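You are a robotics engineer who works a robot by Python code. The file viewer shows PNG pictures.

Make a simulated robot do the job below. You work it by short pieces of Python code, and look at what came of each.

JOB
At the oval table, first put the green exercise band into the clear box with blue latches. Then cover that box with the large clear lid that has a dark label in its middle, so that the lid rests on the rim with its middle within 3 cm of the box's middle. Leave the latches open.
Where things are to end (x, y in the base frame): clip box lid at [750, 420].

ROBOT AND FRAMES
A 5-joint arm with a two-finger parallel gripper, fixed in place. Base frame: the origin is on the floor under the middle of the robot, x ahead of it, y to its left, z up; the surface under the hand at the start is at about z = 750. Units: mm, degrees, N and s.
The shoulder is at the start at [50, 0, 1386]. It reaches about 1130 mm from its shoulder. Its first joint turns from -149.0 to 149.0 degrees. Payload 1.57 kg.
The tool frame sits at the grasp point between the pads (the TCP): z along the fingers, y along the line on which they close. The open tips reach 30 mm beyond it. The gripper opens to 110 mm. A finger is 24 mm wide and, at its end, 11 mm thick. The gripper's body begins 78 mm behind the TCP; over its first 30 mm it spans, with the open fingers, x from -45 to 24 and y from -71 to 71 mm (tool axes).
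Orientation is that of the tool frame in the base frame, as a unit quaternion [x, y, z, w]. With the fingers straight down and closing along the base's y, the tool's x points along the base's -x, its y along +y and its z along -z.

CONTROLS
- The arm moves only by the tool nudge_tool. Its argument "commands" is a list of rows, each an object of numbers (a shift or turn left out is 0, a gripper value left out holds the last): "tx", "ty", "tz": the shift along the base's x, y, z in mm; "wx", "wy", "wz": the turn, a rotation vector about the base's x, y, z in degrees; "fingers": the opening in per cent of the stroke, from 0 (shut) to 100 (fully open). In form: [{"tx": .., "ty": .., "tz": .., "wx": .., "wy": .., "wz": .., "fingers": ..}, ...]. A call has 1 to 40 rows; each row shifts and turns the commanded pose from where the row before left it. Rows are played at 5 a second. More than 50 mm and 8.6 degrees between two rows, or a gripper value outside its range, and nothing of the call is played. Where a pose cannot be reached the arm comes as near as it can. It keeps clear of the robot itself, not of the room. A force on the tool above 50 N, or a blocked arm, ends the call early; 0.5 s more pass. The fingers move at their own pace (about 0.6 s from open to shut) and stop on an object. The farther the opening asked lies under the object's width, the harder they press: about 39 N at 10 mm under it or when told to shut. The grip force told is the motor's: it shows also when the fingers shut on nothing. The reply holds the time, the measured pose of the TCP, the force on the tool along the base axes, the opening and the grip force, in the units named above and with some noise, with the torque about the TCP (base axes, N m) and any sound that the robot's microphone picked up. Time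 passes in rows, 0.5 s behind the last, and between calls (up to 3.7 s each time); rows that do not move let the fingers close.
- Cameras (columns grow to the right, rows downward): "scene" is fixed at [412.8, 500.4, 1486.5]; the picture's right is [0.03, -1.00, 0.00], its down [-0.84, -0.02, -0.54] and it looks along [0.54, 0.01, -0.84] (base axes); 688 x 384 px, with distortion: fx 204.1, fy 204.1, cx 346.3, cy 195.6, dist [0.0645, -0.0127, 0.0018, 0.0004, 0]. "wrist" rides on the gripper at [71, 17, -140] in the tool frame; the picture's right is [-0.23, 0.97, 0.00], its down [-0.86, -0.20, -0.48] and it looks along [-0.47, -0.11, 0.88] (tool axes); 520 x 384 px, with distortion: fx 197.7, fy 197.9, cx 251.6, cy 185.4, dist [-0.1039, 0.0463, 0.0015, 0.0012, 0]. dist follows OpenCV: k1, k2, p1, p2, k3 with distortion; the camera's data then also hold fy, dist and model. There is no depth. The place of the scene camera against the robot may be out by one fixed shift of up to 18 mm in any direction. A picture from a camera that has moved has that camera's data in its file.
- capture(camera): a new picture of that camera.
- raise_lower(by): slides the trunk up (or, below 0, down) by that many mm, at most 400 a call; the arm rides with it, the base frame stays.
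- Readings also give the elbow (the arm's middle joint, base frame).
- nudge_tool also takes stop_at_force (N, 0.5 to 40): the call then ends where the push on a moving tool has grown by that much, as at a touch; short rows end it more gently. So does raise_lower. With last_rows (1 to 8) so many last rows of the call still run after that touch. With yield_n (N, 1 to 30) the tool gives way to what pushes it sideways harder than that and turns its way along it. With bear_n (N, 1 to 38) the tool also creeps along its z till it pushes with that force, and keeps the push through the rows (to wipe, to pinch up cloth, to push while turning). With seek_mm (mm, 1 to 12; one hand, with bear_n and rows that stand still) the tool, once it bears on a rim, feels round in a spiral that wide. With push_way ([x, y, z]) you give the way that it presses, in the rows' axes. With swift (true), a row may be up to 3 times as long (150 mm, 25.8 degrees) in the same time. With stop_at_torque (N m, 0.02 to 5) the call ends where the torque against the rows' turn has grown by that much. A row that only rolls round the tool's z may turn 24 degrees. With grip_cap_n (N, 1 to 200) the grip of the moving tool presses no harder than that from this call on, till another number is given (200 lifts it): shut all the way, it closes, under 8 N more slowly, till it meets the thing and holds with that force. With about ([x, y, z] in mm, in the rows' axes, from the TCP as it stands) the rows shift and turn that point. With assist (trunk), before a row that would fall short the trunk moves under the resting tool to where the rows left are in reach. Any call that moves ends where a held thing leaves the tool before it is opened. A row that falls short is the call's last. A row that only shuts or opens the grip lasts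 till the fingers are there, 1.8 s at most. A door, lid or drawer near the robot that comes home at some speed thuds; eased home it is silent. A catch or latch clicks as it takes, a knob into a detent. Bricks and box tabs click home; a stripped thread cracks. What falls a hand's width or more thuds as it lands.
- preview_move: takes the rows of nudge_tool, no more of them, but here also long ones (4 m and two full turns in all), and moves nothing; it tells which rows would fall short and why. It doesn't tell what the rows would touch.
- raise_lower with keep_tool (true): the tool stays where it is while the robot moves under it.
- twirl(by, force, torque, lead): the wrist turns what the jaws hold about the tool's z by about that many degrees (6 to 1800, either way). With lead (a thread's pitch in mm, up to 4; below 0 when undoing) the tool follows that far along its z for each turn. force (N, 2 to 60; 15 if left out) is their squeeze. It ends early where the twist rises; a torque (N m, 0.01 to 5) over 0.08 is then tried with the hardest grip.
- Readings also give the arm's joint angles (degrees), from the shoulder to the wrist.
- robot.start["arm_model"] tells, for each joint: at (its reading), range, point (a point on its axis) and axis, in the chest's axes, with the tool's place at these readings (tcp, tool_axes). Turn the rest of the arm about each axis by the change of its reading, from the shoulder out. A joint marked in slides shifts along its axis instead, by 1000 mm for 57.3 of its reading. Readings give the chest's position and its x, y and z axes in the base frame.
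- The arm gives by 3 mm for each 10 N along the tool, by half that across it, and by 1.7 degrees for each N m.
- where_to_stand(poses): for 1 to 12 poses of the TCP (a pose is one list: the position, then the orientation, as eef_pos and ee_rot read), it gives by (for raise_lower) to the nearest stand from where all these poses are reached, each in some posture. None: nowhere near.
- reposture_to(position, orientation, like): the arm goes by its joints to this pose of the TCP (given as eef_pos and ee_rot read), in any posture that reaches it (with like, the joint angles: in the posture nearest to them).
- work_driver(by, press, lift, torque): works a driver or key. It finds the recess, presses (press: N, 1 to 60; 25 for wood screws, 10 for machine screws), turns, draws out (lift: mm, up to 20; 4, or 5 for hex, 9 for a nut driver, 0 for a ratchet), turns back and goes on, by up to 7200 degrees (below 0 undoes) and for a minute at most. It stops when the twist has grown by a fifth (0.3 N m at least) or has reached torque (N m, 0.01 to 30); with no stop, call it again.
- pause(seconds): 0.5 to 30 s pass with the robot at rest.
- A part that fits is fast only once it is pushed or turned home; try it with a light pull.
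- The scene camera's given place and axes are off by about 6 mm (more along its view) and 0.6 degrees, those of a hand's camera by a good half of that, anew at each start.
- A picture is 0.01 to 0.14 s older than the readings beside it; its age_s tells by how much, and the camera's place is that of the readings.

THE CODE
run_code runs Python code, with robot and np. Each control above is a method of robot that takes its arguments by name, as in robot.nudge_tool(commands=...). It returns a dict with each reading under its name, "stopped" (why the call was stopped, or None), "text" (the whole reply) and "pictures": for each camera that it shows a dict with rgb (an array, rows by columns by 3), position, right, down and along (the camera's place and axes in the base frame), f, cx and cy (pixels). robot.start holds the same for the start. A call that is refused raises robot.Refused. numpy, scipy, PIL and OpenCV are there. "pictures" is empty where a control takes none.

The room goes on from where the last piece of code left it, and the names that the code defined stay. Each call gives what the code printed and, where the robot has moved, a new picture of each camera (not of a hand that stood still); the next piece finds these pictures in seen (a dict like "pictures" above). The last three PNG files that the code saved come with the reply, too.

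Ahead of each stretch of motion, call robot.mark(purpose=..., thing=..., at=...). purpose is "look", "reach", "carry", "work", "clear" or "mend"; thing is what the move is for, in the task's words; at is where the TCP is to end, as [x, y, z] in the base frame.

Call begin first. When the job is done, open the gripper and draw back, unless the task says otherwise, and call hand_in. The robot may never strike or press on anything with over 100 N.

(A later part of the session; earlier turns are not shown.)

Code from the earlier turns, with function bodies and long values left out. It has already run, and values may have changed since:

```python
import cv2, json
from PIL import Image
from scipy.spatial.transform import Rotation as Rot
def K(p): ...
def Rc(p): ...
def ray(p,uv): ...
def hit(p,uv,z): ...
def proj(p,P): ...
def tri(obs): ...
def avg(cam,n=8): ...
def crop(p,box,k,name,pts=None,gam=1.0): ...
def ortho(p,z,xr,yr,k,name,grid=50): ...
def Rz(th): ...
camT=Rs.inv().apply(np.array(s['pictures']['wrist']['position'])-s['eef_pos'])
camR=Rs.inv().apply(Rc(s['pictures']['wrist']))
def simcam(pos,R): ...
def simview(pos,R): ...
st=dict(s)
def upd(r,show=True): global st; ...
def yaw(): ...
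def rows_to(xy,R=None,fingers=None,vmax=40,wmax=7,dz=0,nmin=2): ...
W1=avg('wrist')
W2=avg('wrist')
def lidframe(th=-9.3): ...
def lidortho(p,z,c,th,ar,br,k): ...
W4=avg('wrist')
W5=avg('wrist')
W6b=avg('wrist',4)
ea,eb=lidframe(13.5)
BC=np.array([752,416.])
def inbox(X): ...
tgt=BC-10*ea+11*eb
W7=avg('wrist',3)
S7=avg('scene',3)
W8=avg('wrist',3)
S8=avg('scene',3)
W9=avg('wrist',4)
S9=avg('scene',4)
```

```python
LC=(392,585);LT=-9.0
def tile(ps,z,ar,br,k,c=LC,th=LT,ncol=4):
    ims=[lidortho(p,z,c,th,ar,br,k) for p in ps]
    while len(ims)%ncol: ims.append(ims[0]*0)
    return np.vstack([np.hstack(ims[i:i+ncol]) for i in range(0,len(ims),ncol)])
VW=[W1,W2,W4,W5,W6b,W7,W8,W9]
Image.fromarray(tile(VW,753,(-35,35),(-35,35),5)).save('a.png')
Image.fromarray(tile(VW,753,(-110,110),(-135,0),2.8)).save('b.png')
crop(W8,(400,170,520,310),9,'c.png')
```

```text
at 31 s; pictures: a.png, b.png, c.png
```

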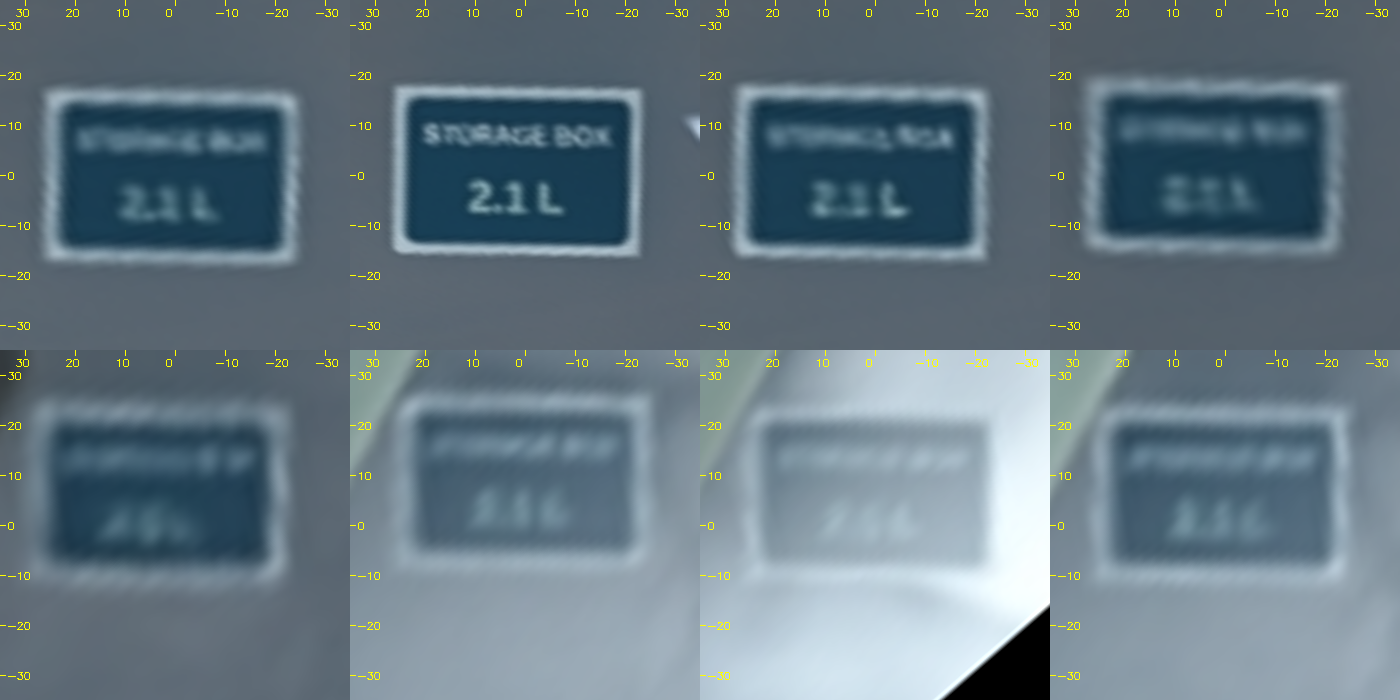

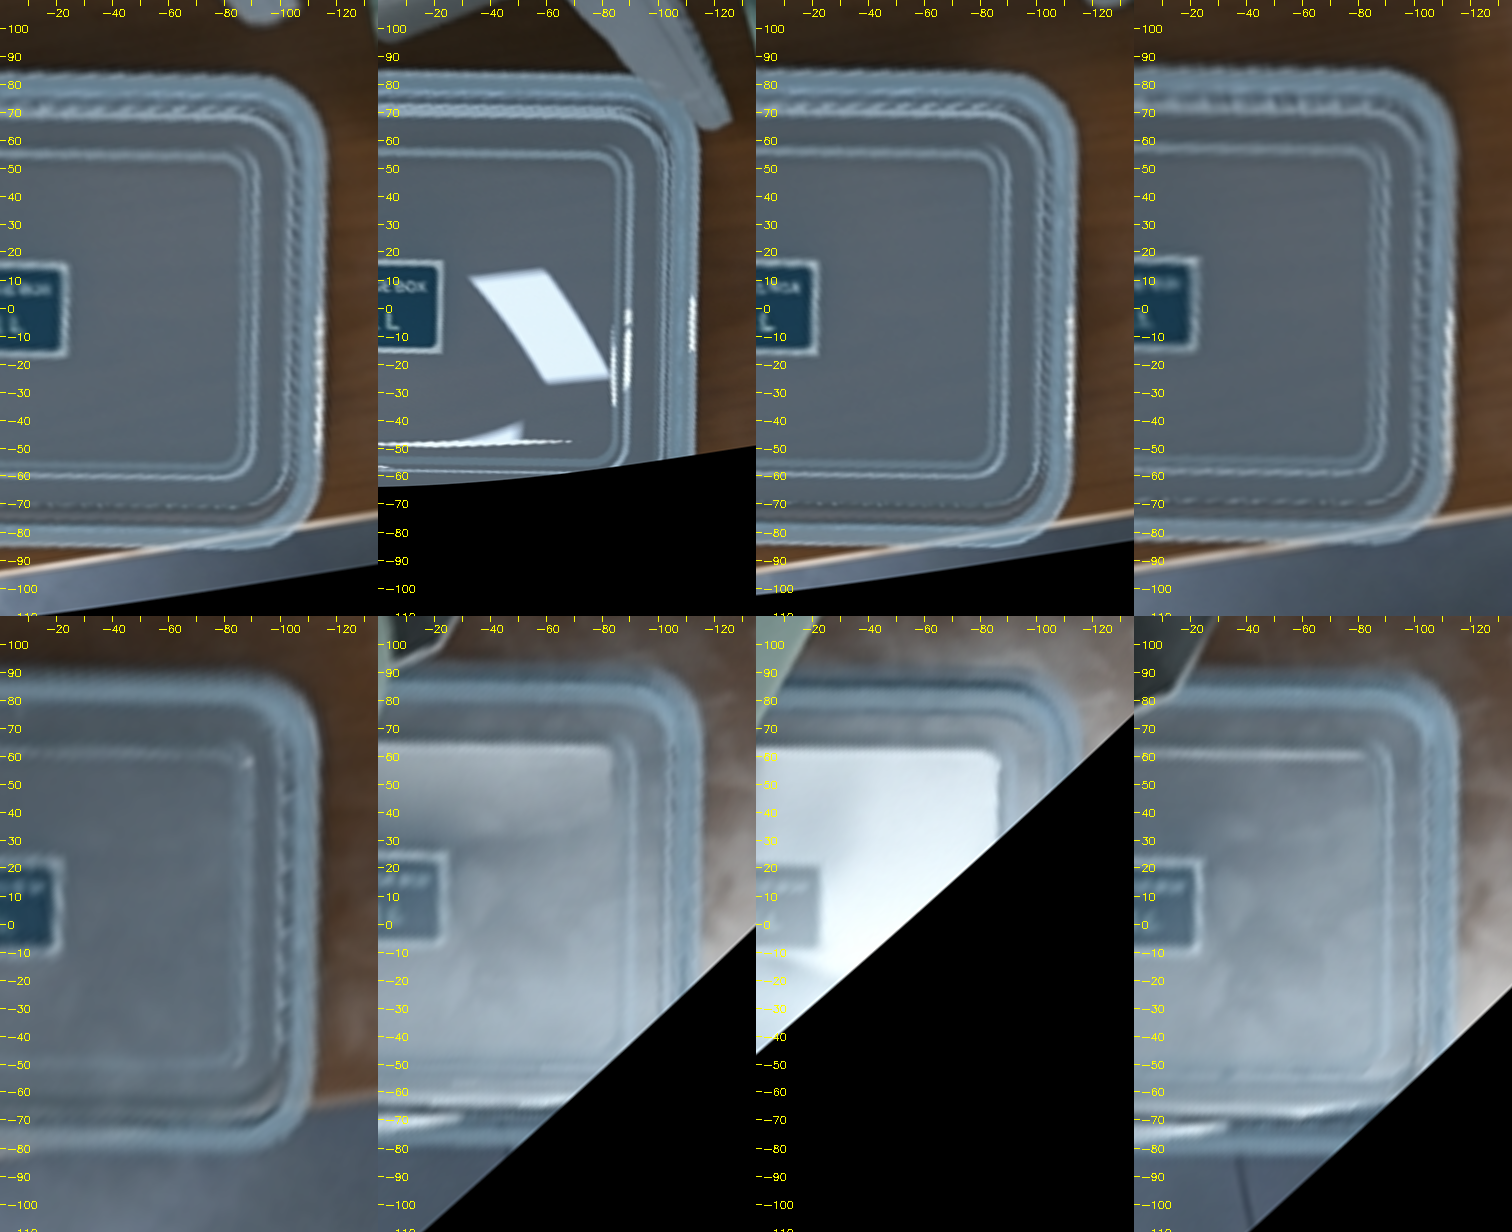

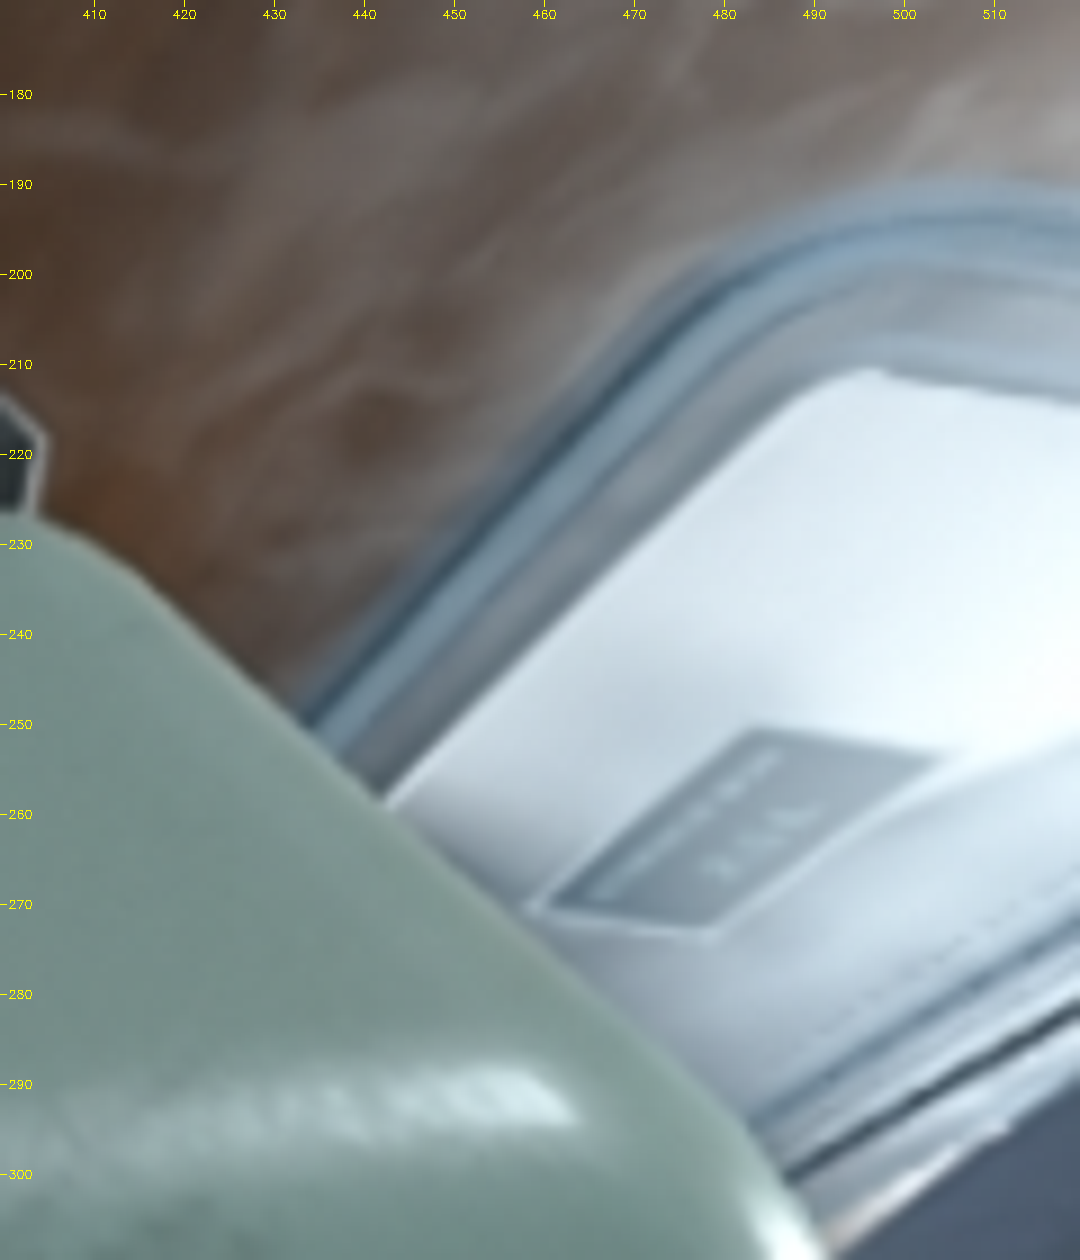

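```python
def sample(p,P):
    uv=proj(p,P.reshape(-1,3)).astype(np.float32)
    return cv2.remap(p['rgb'].astype(np.float32),uv[:,0].reshape(P.shape[:2]),uv[:,1].reshape(P.shape[:2]),cv2.INTER_CUBIC)
def labelpose(p,z=751,c=LC,th=LT):
    c=np.array(c,float)
    for it in range(2):
        e1,e2=lidframe(th);k=5
        A,B=np.meshgrid(np.arange(-35,35,1/k),np.arange(-40,40,1/k),indexing='ij')
        P=np.dstack([c[0]+A*e1[0]+B*e2[0],c[1]+A*e1[1]+B*e2[1],A*0+z])
        g=sample(p,P)[:,:,0]
        ctr=np.percentile(g[(abs(A)<8)&(abs(B)<12)],20);hi=np.percentile(g[(abs(A)<28)&(abs(B)<33)],90)
        m=(g<ctr+(min(hi,np.median(g))-ctr)*.6).astype(np.uint8)
        cs,_=cv2.findContours(m,cv2.RETR_EXTERNAL,cv2.CHAIN_APPROX_NONE);cc=max(cs,key=cv2.contourArea)
        M=cv2.moments(cc);b=M['m10']/M['m00']/k-40;a=M['m01']/M['m00']/k-35
        ang=0.5*np.degrees(np.arctan2(2*M['mu11'],M['mu20']-M['mu02']))
        c=c+a*e1+b*e2;th=th-ang
    return c,th,np.sqrt(M['m00'])/k
for n,p in zip('W1 W2 W4 W5 W6 W7 W9'.split(),[W1,W2,W4,W5,W6b,W7,W9]): print(n,labelpose(p))
ZL=751
def strip(p,side,rng,c=None,th=-9.5,z=ZL):
    if c is None: c=labelpose(p,z)[0]
    e1,e2=lidframe(th)
    n,t,half={'a+':(e1,e2,83),'a-':(-e1,e2,83),'b+':(e2,e1,115),'b-':(-e2,e1,115)}[side]
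    T,Rr=np.meshgrid(np.arange(rng[0],rng[1],.5),np.arange(-45,15,.05)+half,indexing='ij')
    P=np.dstack([c[0]+Rr*n[0]+T*t[0],c[1]+Rr*n[1]+T*t[1],T*0+z])
    g=sample(p,P).mean(0)
    o=np.array(p['position']);tan=((c+n*(half-10)-o[:2])@n)/(o[2]-z)
    return tan,g
def showstrips(L,name):
    L=sorted(L,key=lambda x:x[1]);rows=[]
    for nm,tan,g in L:
        im=np.repeat(np.clip((g-40)*1.6,0,255)[None],50,0).astype(np.uint8).copy()
        cv2.putText(im,f'{nm} {tan:.2f}',(2,25),0,.5,(255,255,0),1)
        for r in range(-40,15,5):
            x=int((r+45)/.05);cv2.line(im,(x,0),(x,5),(255,0,0))
            if not rows: cv2.putText(im,str(r),(x-10,18),0,.4,(255,0,0),1)
        rows.append(im)
    Image.fromarray(np.vstack(rows)).save(name)
La=[];Lb=[]
for n,p in (('W2',W2),('W4',W4),('W1',W1),('W5',W5)):
    La.append((n+'a+',*strip(p,'a+',(-30,30))))
    if n!='W2': La.append((n+'a-',*strip(p,'a-',(-30,30))))
    Lb.append((n+'b+',*strip(p,'b+',(28,48))));Lb.append((n+'b-',*strip(p,'b-',(10,40))))
for n,p in (('W6',W6b),('W9',W9)):
    La.append((n+'a+',*strip(p,'a+',(-60,-30))));La.append((n+'a-',*strip(p,'a-',(-60,-30))))
showstrips(La,'a.png');showstrips(Lb,'b.png')
```

```text
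W1 (array([391.84405648, 586.73008665]), np.float64(-10.209083575806897), np.float64(35.04026255609396))
W2 (array([393.15857796, 588.00889773]), np.float64(-9.73705285207791), np.float64(35.62779813572543))
W4 (array([393.01373227, 588.68581623]), np.float64(-9.954221254976103), np.float64(35.298725189445584))
W5 (array([394.05552201, 587.73182887]), np.float64(-9.911975655153581), np.float64(34.48390929114621))
W6 (array([397.07325757, 588.42832275]), np.float64(-9.01855842039973), np.float64(33.95909303853682))
W7 (array([398.46806577, 586.30002738]), np.float64(-9.271281182651734), np.float64(34.36829934692725))
W9 (array([396.14319185, 586.84491838]), np.float64(-9.01451304840103), np.float64(34.517242068276545))
at 31 s; pictures: a.png, b.png
```

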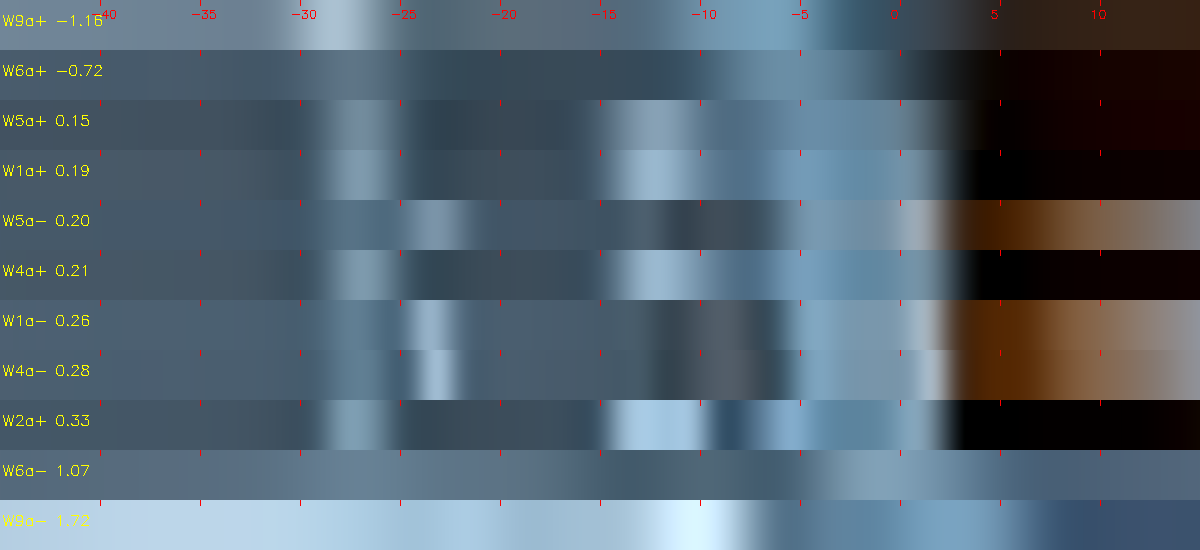

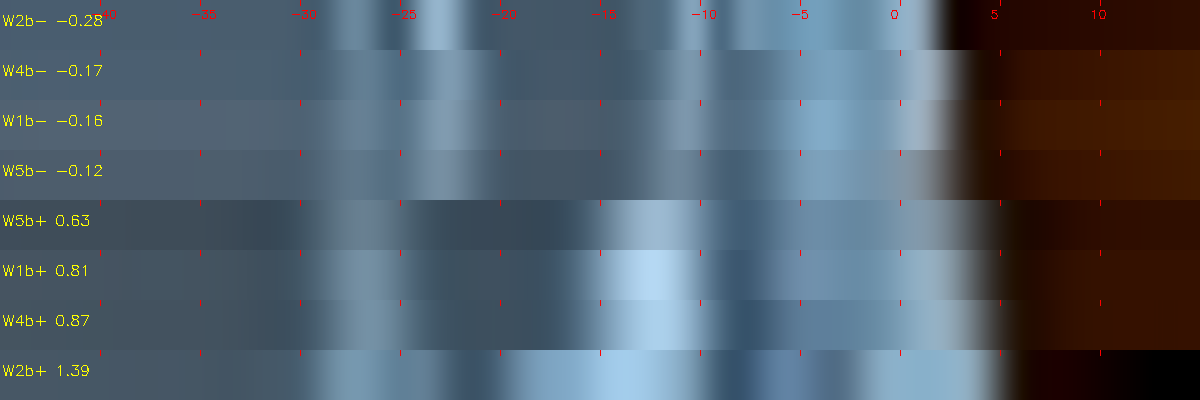

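```python
LC=np.array([394.,587.5]);LT=-9.6
e1,e2=lidframe(LT)
g=LC+80.5*e1;print(g)
for a in (80,85,90,95):
    print(a,robot.preview_move(commands=rows_to(BC+a*ea))['text'])
print(robot.preview_move(commands=rows_to(g,Rz(90+LT)))['text'])
```

```text
[473.37268098 574.07511589]
80 every row is in reach
85 every row is in reach
90 would fall short: row 4 (row 4: joint 2 at its end (1 is at the shoulder); short by 5.0 mm and 0.0 degrees; no clear posture reaches the last pose from here; with assist the robot looks for a place from which the rows are in reach)
95 would fall short: row 4 (row 4: joint 2 at its end (1 is at the shoulder); short by 10.0 mm and 0.0 degrees; no clear posture reaches the last pose from here; with assist the robot looks for a place from which the rows are in reach)
every row is in reach
at 31 s; pictures: scene, wrist
```

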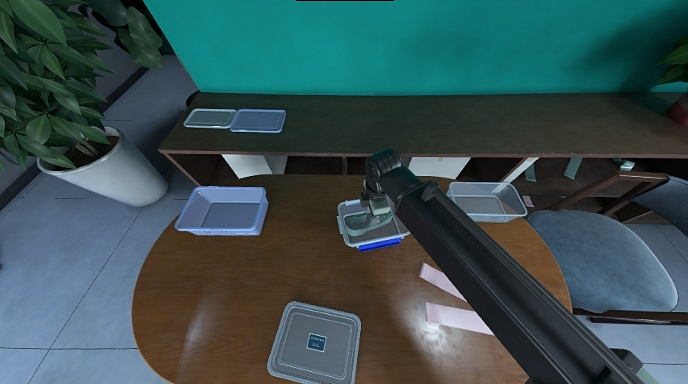

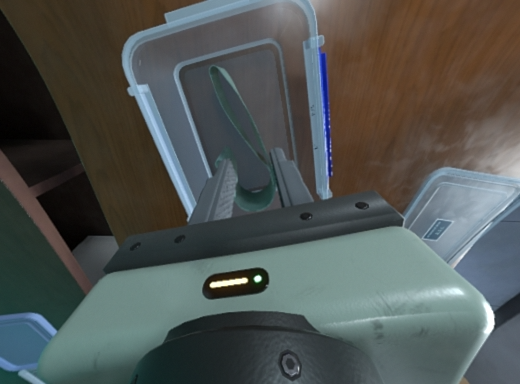

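```python
g=LC-80.5*e1
robot.mark(purpose='reach',thing='large clear lid',at=[float(g[0]),float(g[1]),781])
rows=rows_to(g,Rz(90+LT),fingers=19,vmax=45)
print(robot.preview_move(commands=rows)['text'])
upd(robot.nudge_tool(commands=rows))
def avg(cam,n=8):
    ps=[robot.capture(camera=cam)['pictures'][cam] for i in range(n)]
    p=dict(ps[-1]);p['rgb']=np.clip(np.mean([q['rgb'].astype(float) for q in ps],0),0,255).astype(np.uint8)
    for k in ('position','right','down','along'): p[k]=np.mean([q[k] for q in ps],0)
    return p
W10=avg('wrist');S10=avg('scene',4);st10=dict(st)
crop(W10,(0,0,400,270),4,'a.png')
Image.fromarray(lidortho(W10,751,LC,LT,(-120,100),(-130,130),5)).save('b.png')
print(labelpose(W10))
```

```text
every row is in reach
t: 34.7 | eef_pos: [313.5, 600.6, 876.5] | ee_rot: [-0.646, 0.763, 0.002, -0.001] | wrist_force: [-0.2, 0.5, -0.4] | torque: [-0.01, 0.02, -0.01] | grip_width: 20.6 | gripper_force: 0.1 | joint angles: [-66.2, 0.0, 0.0, 7.8, 0.2, -90.0, -14.2] | elbow: [272.8, 505.7, 1114.5] | joints allow a turn about the tool's z of: [180.0, -150.0] | trunk travel left (down, up): [-609.0, 361.0] | chest position: [0.3, 0.5, 1113.3] | chest axes: [[1.0, 0.0, 0.0001], [0.0, 1.0, 0.0], [-0.0001, 0.0, 1.0]] | STOP: None
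(array([393.76692944, 588.76337163]), np.float64(-9.863487491809128), np.float64(34.9885695620727))
at 35 s; pictures: scene, wrist, a.png, b.png
```

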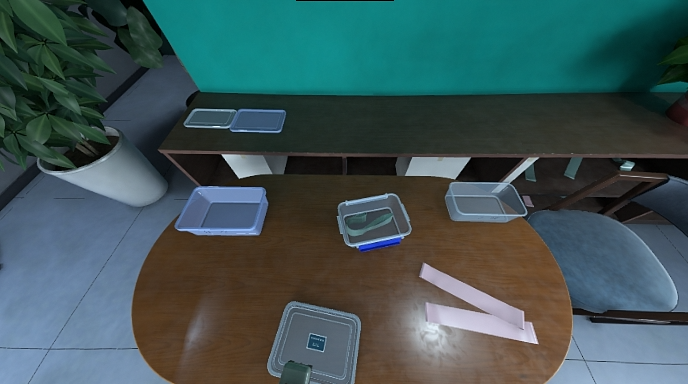

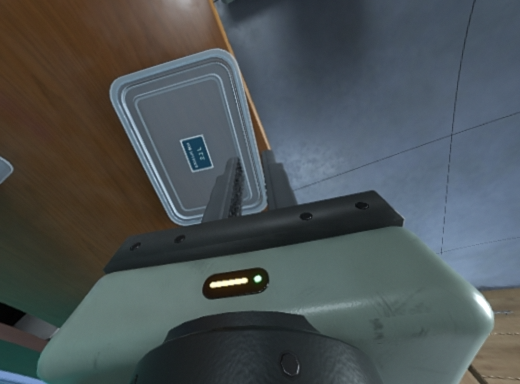

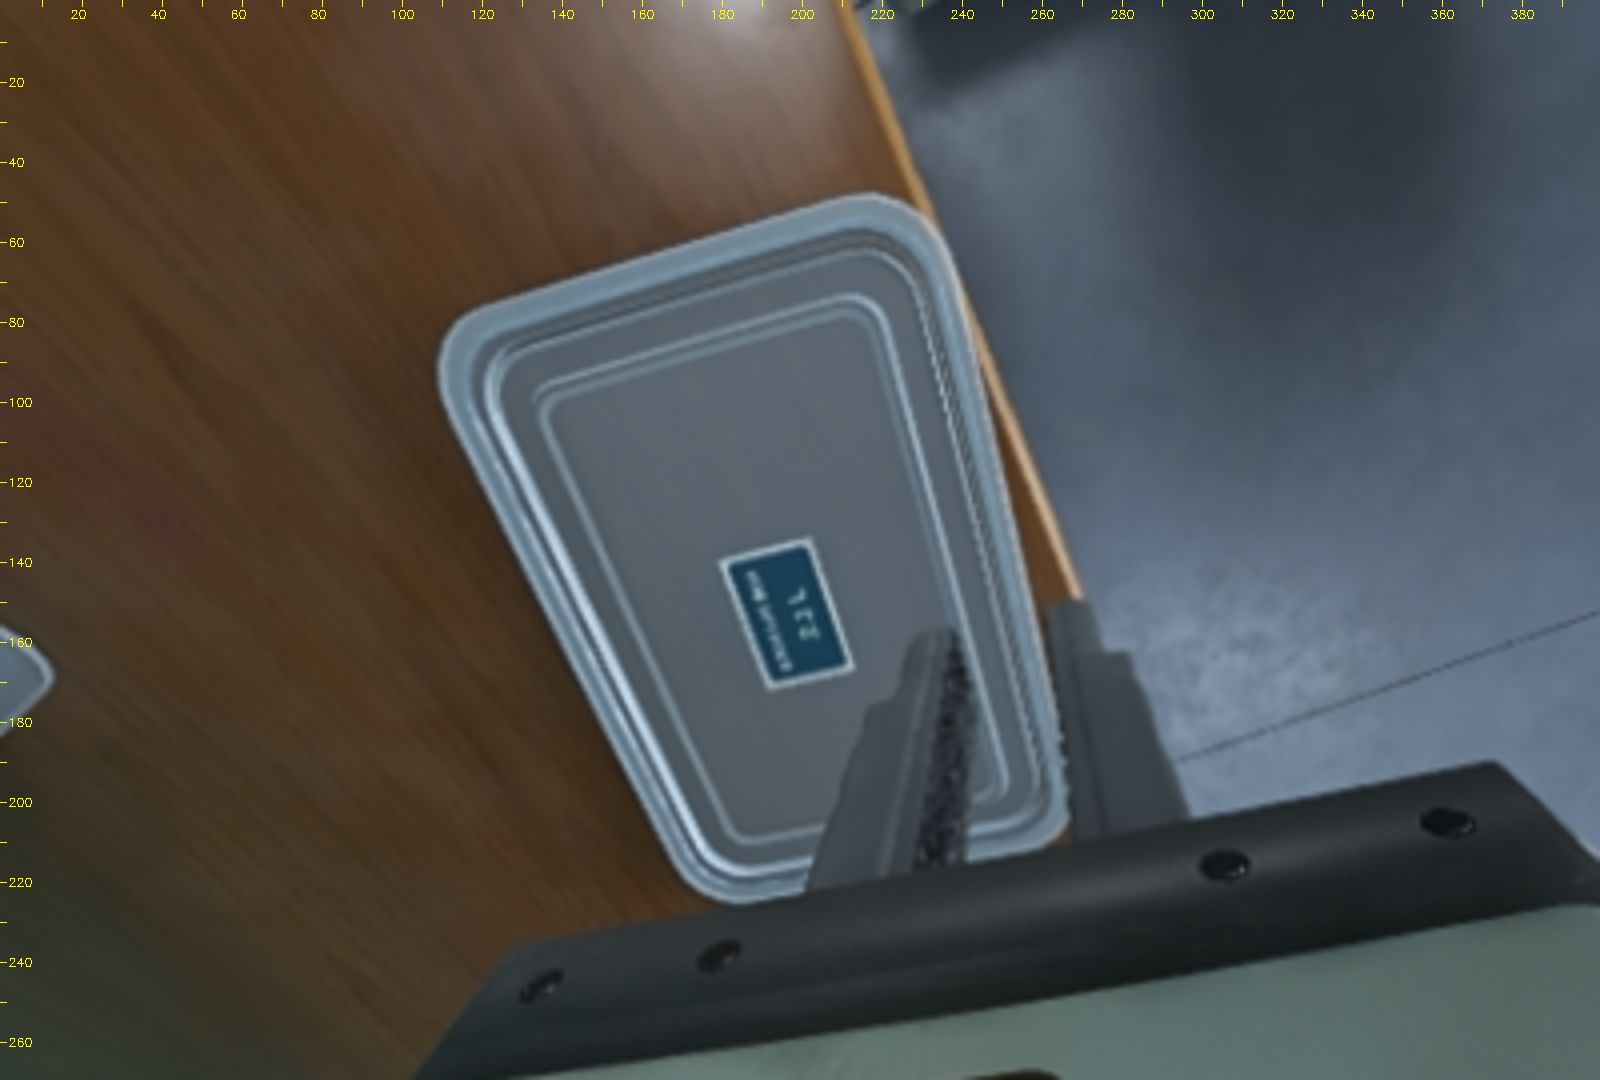

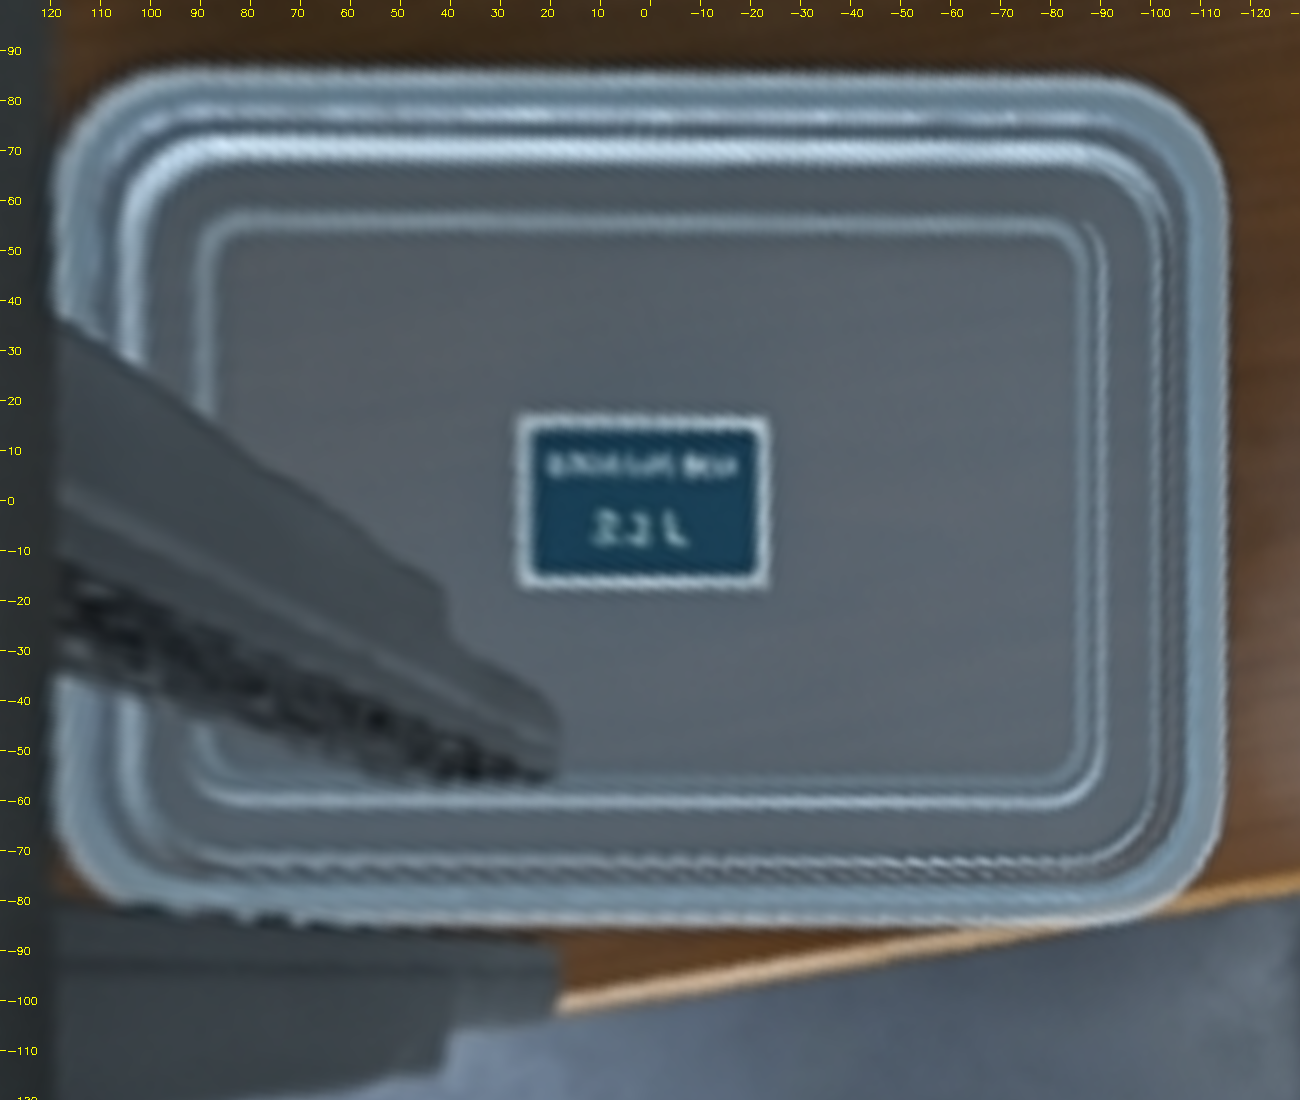

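```python
upd(robot.raise_lower(by=-82))
W11=avg('wrist');st11=dict(st)
def toolpts(p,pts):
    R=Rot.from_matrix(Rc(p).T@camR);pos=p['position']-R.apply(camT)
    return pos+R.apply(np.array(pts,float))
w=st['grip_width']/2
tp=toolpts(W11,[[x,y,30] for x in (12,-12) for y in (-w-11,-w,w,w+11)])
print(toolpts(W11,[[0,0,0]]))
crop(W11,(195,100,305,200),11,'a.png',proj(W11,tp))
Image.fromarray(lidortho(W11,751,LC,LT,(-120,100),(-130,130),5)).save('b.png')
crop(W11,(40,0,300,250),5,'c.png')
for z in (748,751,754): print(z,labelpose(W11,z),labelpose(W10,z))
```

```text
t: 36.2 | eef_pos: [312.6, 601.1, 794.0] | ee_rot: [-0.646, 0.763, 0.002, -0.001] | wrist_force: [0.6, -0.8, -1.3] | torque: [0.0, 0.0, -0.02] | grip_width: 20.6 | gripper_force: 0.1 | joint angles: [-66.2, 0.0, 0.0, 7.8, 0.2, -90.0, -14.3] | elbow: [272.4, 505.1, 1033.6] | trunk travel left (down, up): [-527.0, 443.0] | chest position: [-1.0, 0.8, 1032.1] | chest axes: [[1.0, 0.0, 0.0], [0.0, 1.0, -0.0001], [0.0, 0.0001, 1.0]] | STOP: None
[[312.05916729 599.97352455 793.75307986]]
748 (array([394.17409666, 589.86287271]), np.float64(-9.948095443066453), np.float64(36.167112132433246)) (array([394.99774149, 589.43045389]), np.float64(-9.871175561900225), np.float64(35.40508438063664))
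751 (array([392.40580655, 588.92260342]), np.float64(-10.02798035318741), np.float64(35.57555340398797)) (array([393.76692944, 588.76337163]), np.float64(-9.863487491809128), np.float64(34.9885695620727))
754 (array([390.66090279, 588.0154812 ]), np.float64(-9.917129993789432), np.float64(34.953683639925565)) (array([392.54175644, 588.15627542]), np.float64(-9.860924261701898), np.float64(34.56703632074928))
at 36 s; pictures: scene, wrist, a.png, b.png, c.png
```

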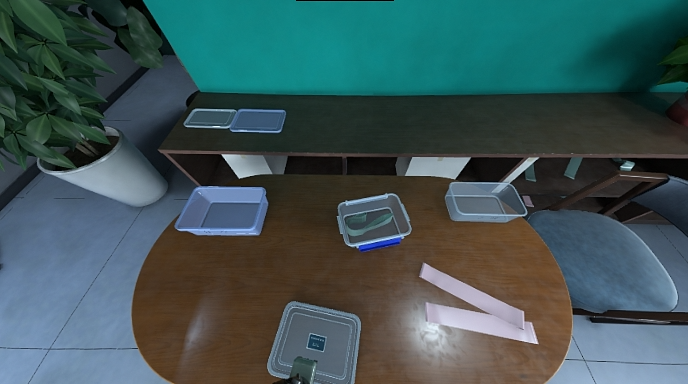

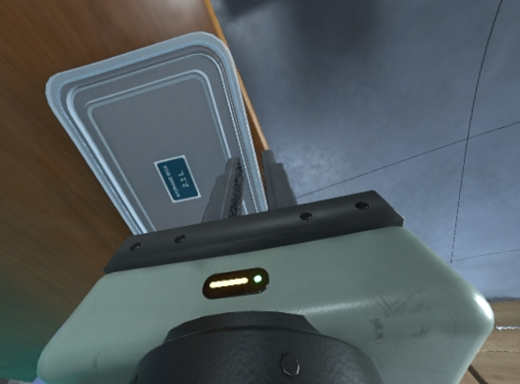

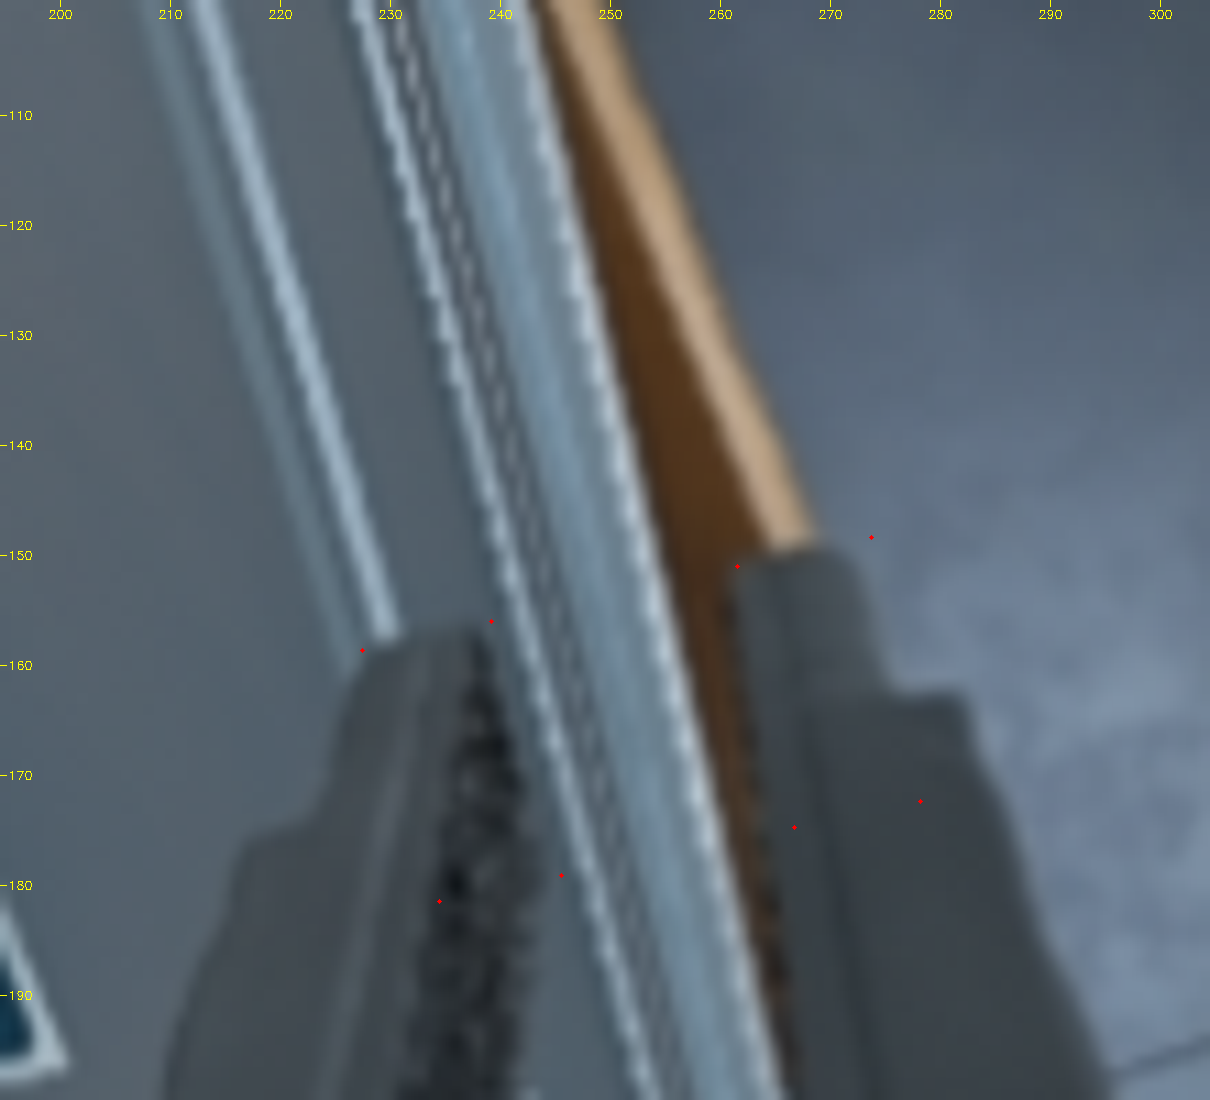

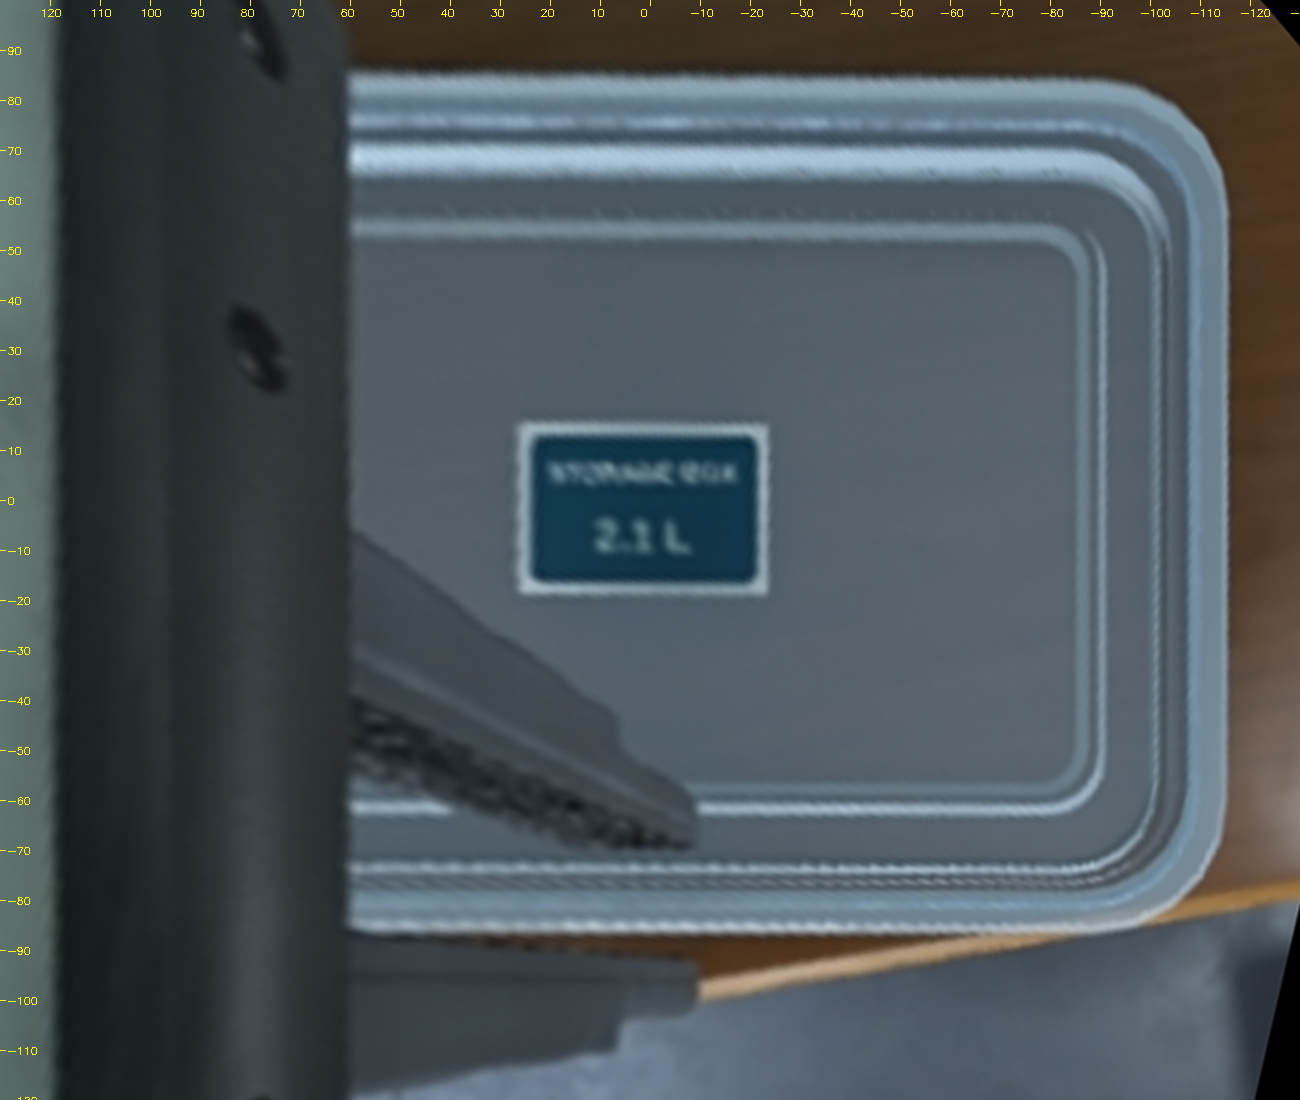

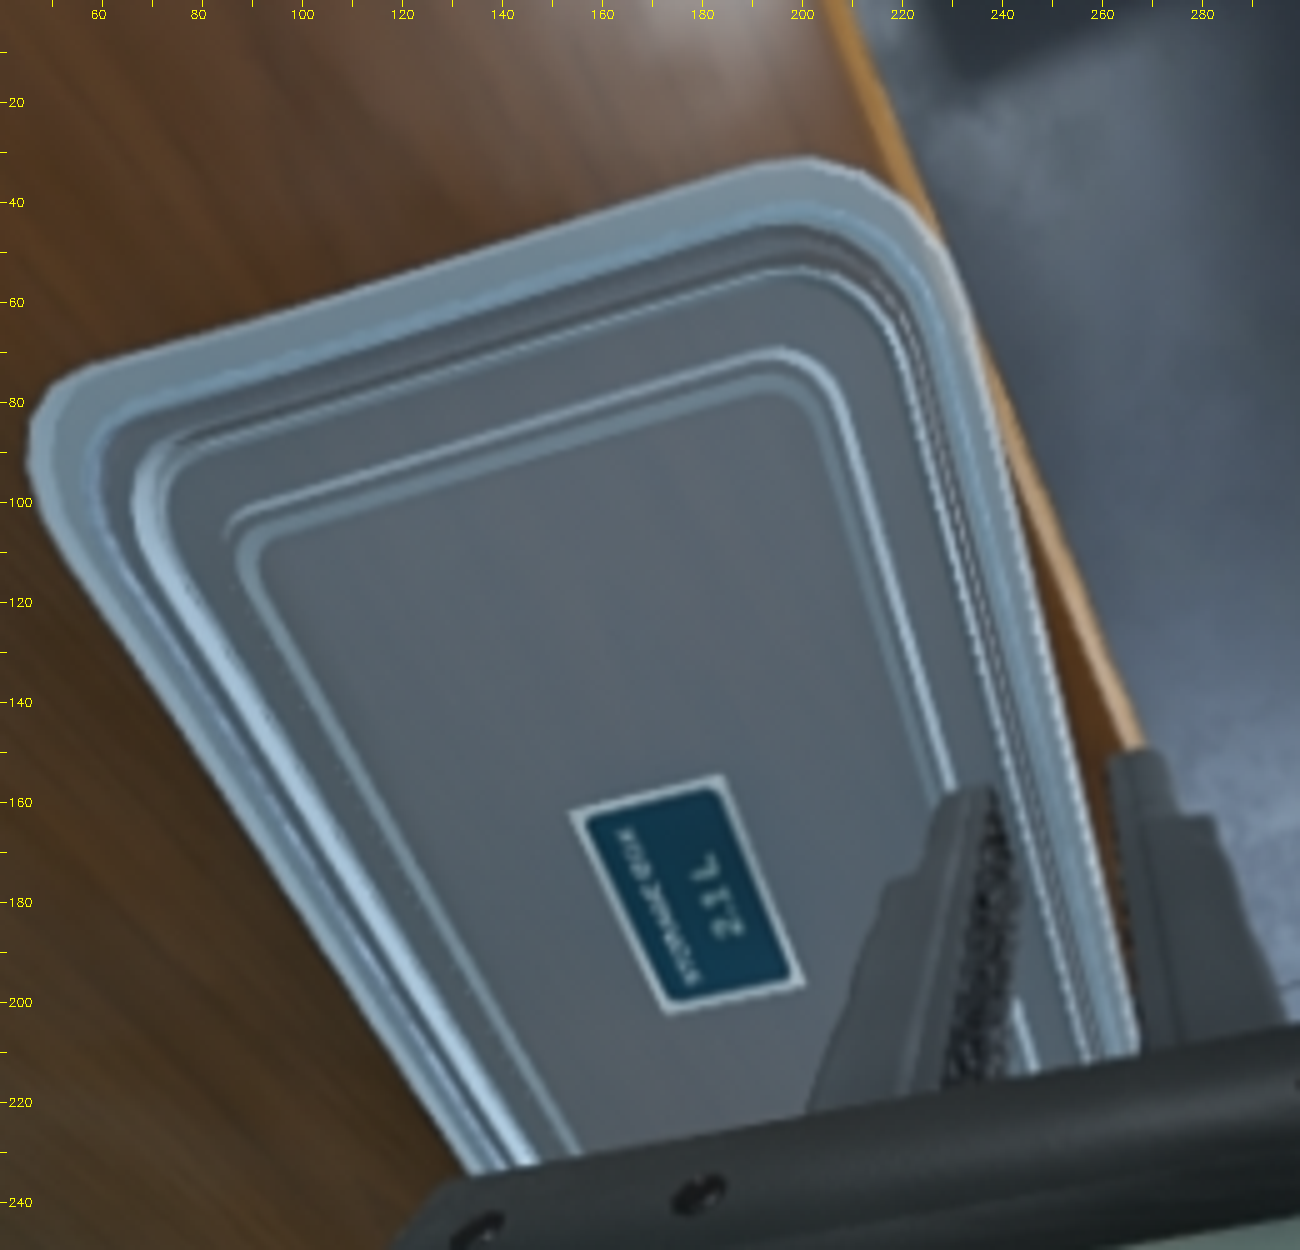

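```python
upd(robot.raise_lower(by=-18,stop_at_force=4))
W12=avg('wrist');st12=dict(st)
print(toolpts(W12,[[0,0,0]]))
crop(W12,(195,100,305,200),11,'a.png')
crop(W12,(20,0,300,250),5,'c.png')
print(labelpose(W12,751))
```

```text
t: 37.6 | eef_pos: [313.3, 601.0, 784.1] | ee_rot: [-0.646, 0.764, 0.0, 0.0] | wrist_force: [0.1, 0.9, -0.1] | torque: [-0.01, 0.0, 0.02] | grip_width: 20.6 | gripper_force: 0.1 | joint angles: [-66.3, 0.0, 0.0, 7.8, 0.0, -90.0, -14.2] | elbow: [275.1, 510.9, 1021.3] | trunk travel left (down, up): [-519.0, 451.0] | chest position: [0.4, 1.2, 1024.7] | chest axes: [[1.0, 0.0, -0.0001], [0.0, 1.0, -0.0003], [0.0001, 0.0003, 1.0]] | stopped: the force on the tool changed by as much as was asked; the commanded pose is now the measured one | STOP: the force on the tool changed by as much as was asked; the commanded pose is now the measured one
[[312.54087786 599.72046154 786.26861351]]
(array([394.56429018, 588.90492961]), np.float64(-9.960935092295092), np.float64(35.80698255927187))
at 38 s; pictures: scene, wrist, a.png, c.png
```

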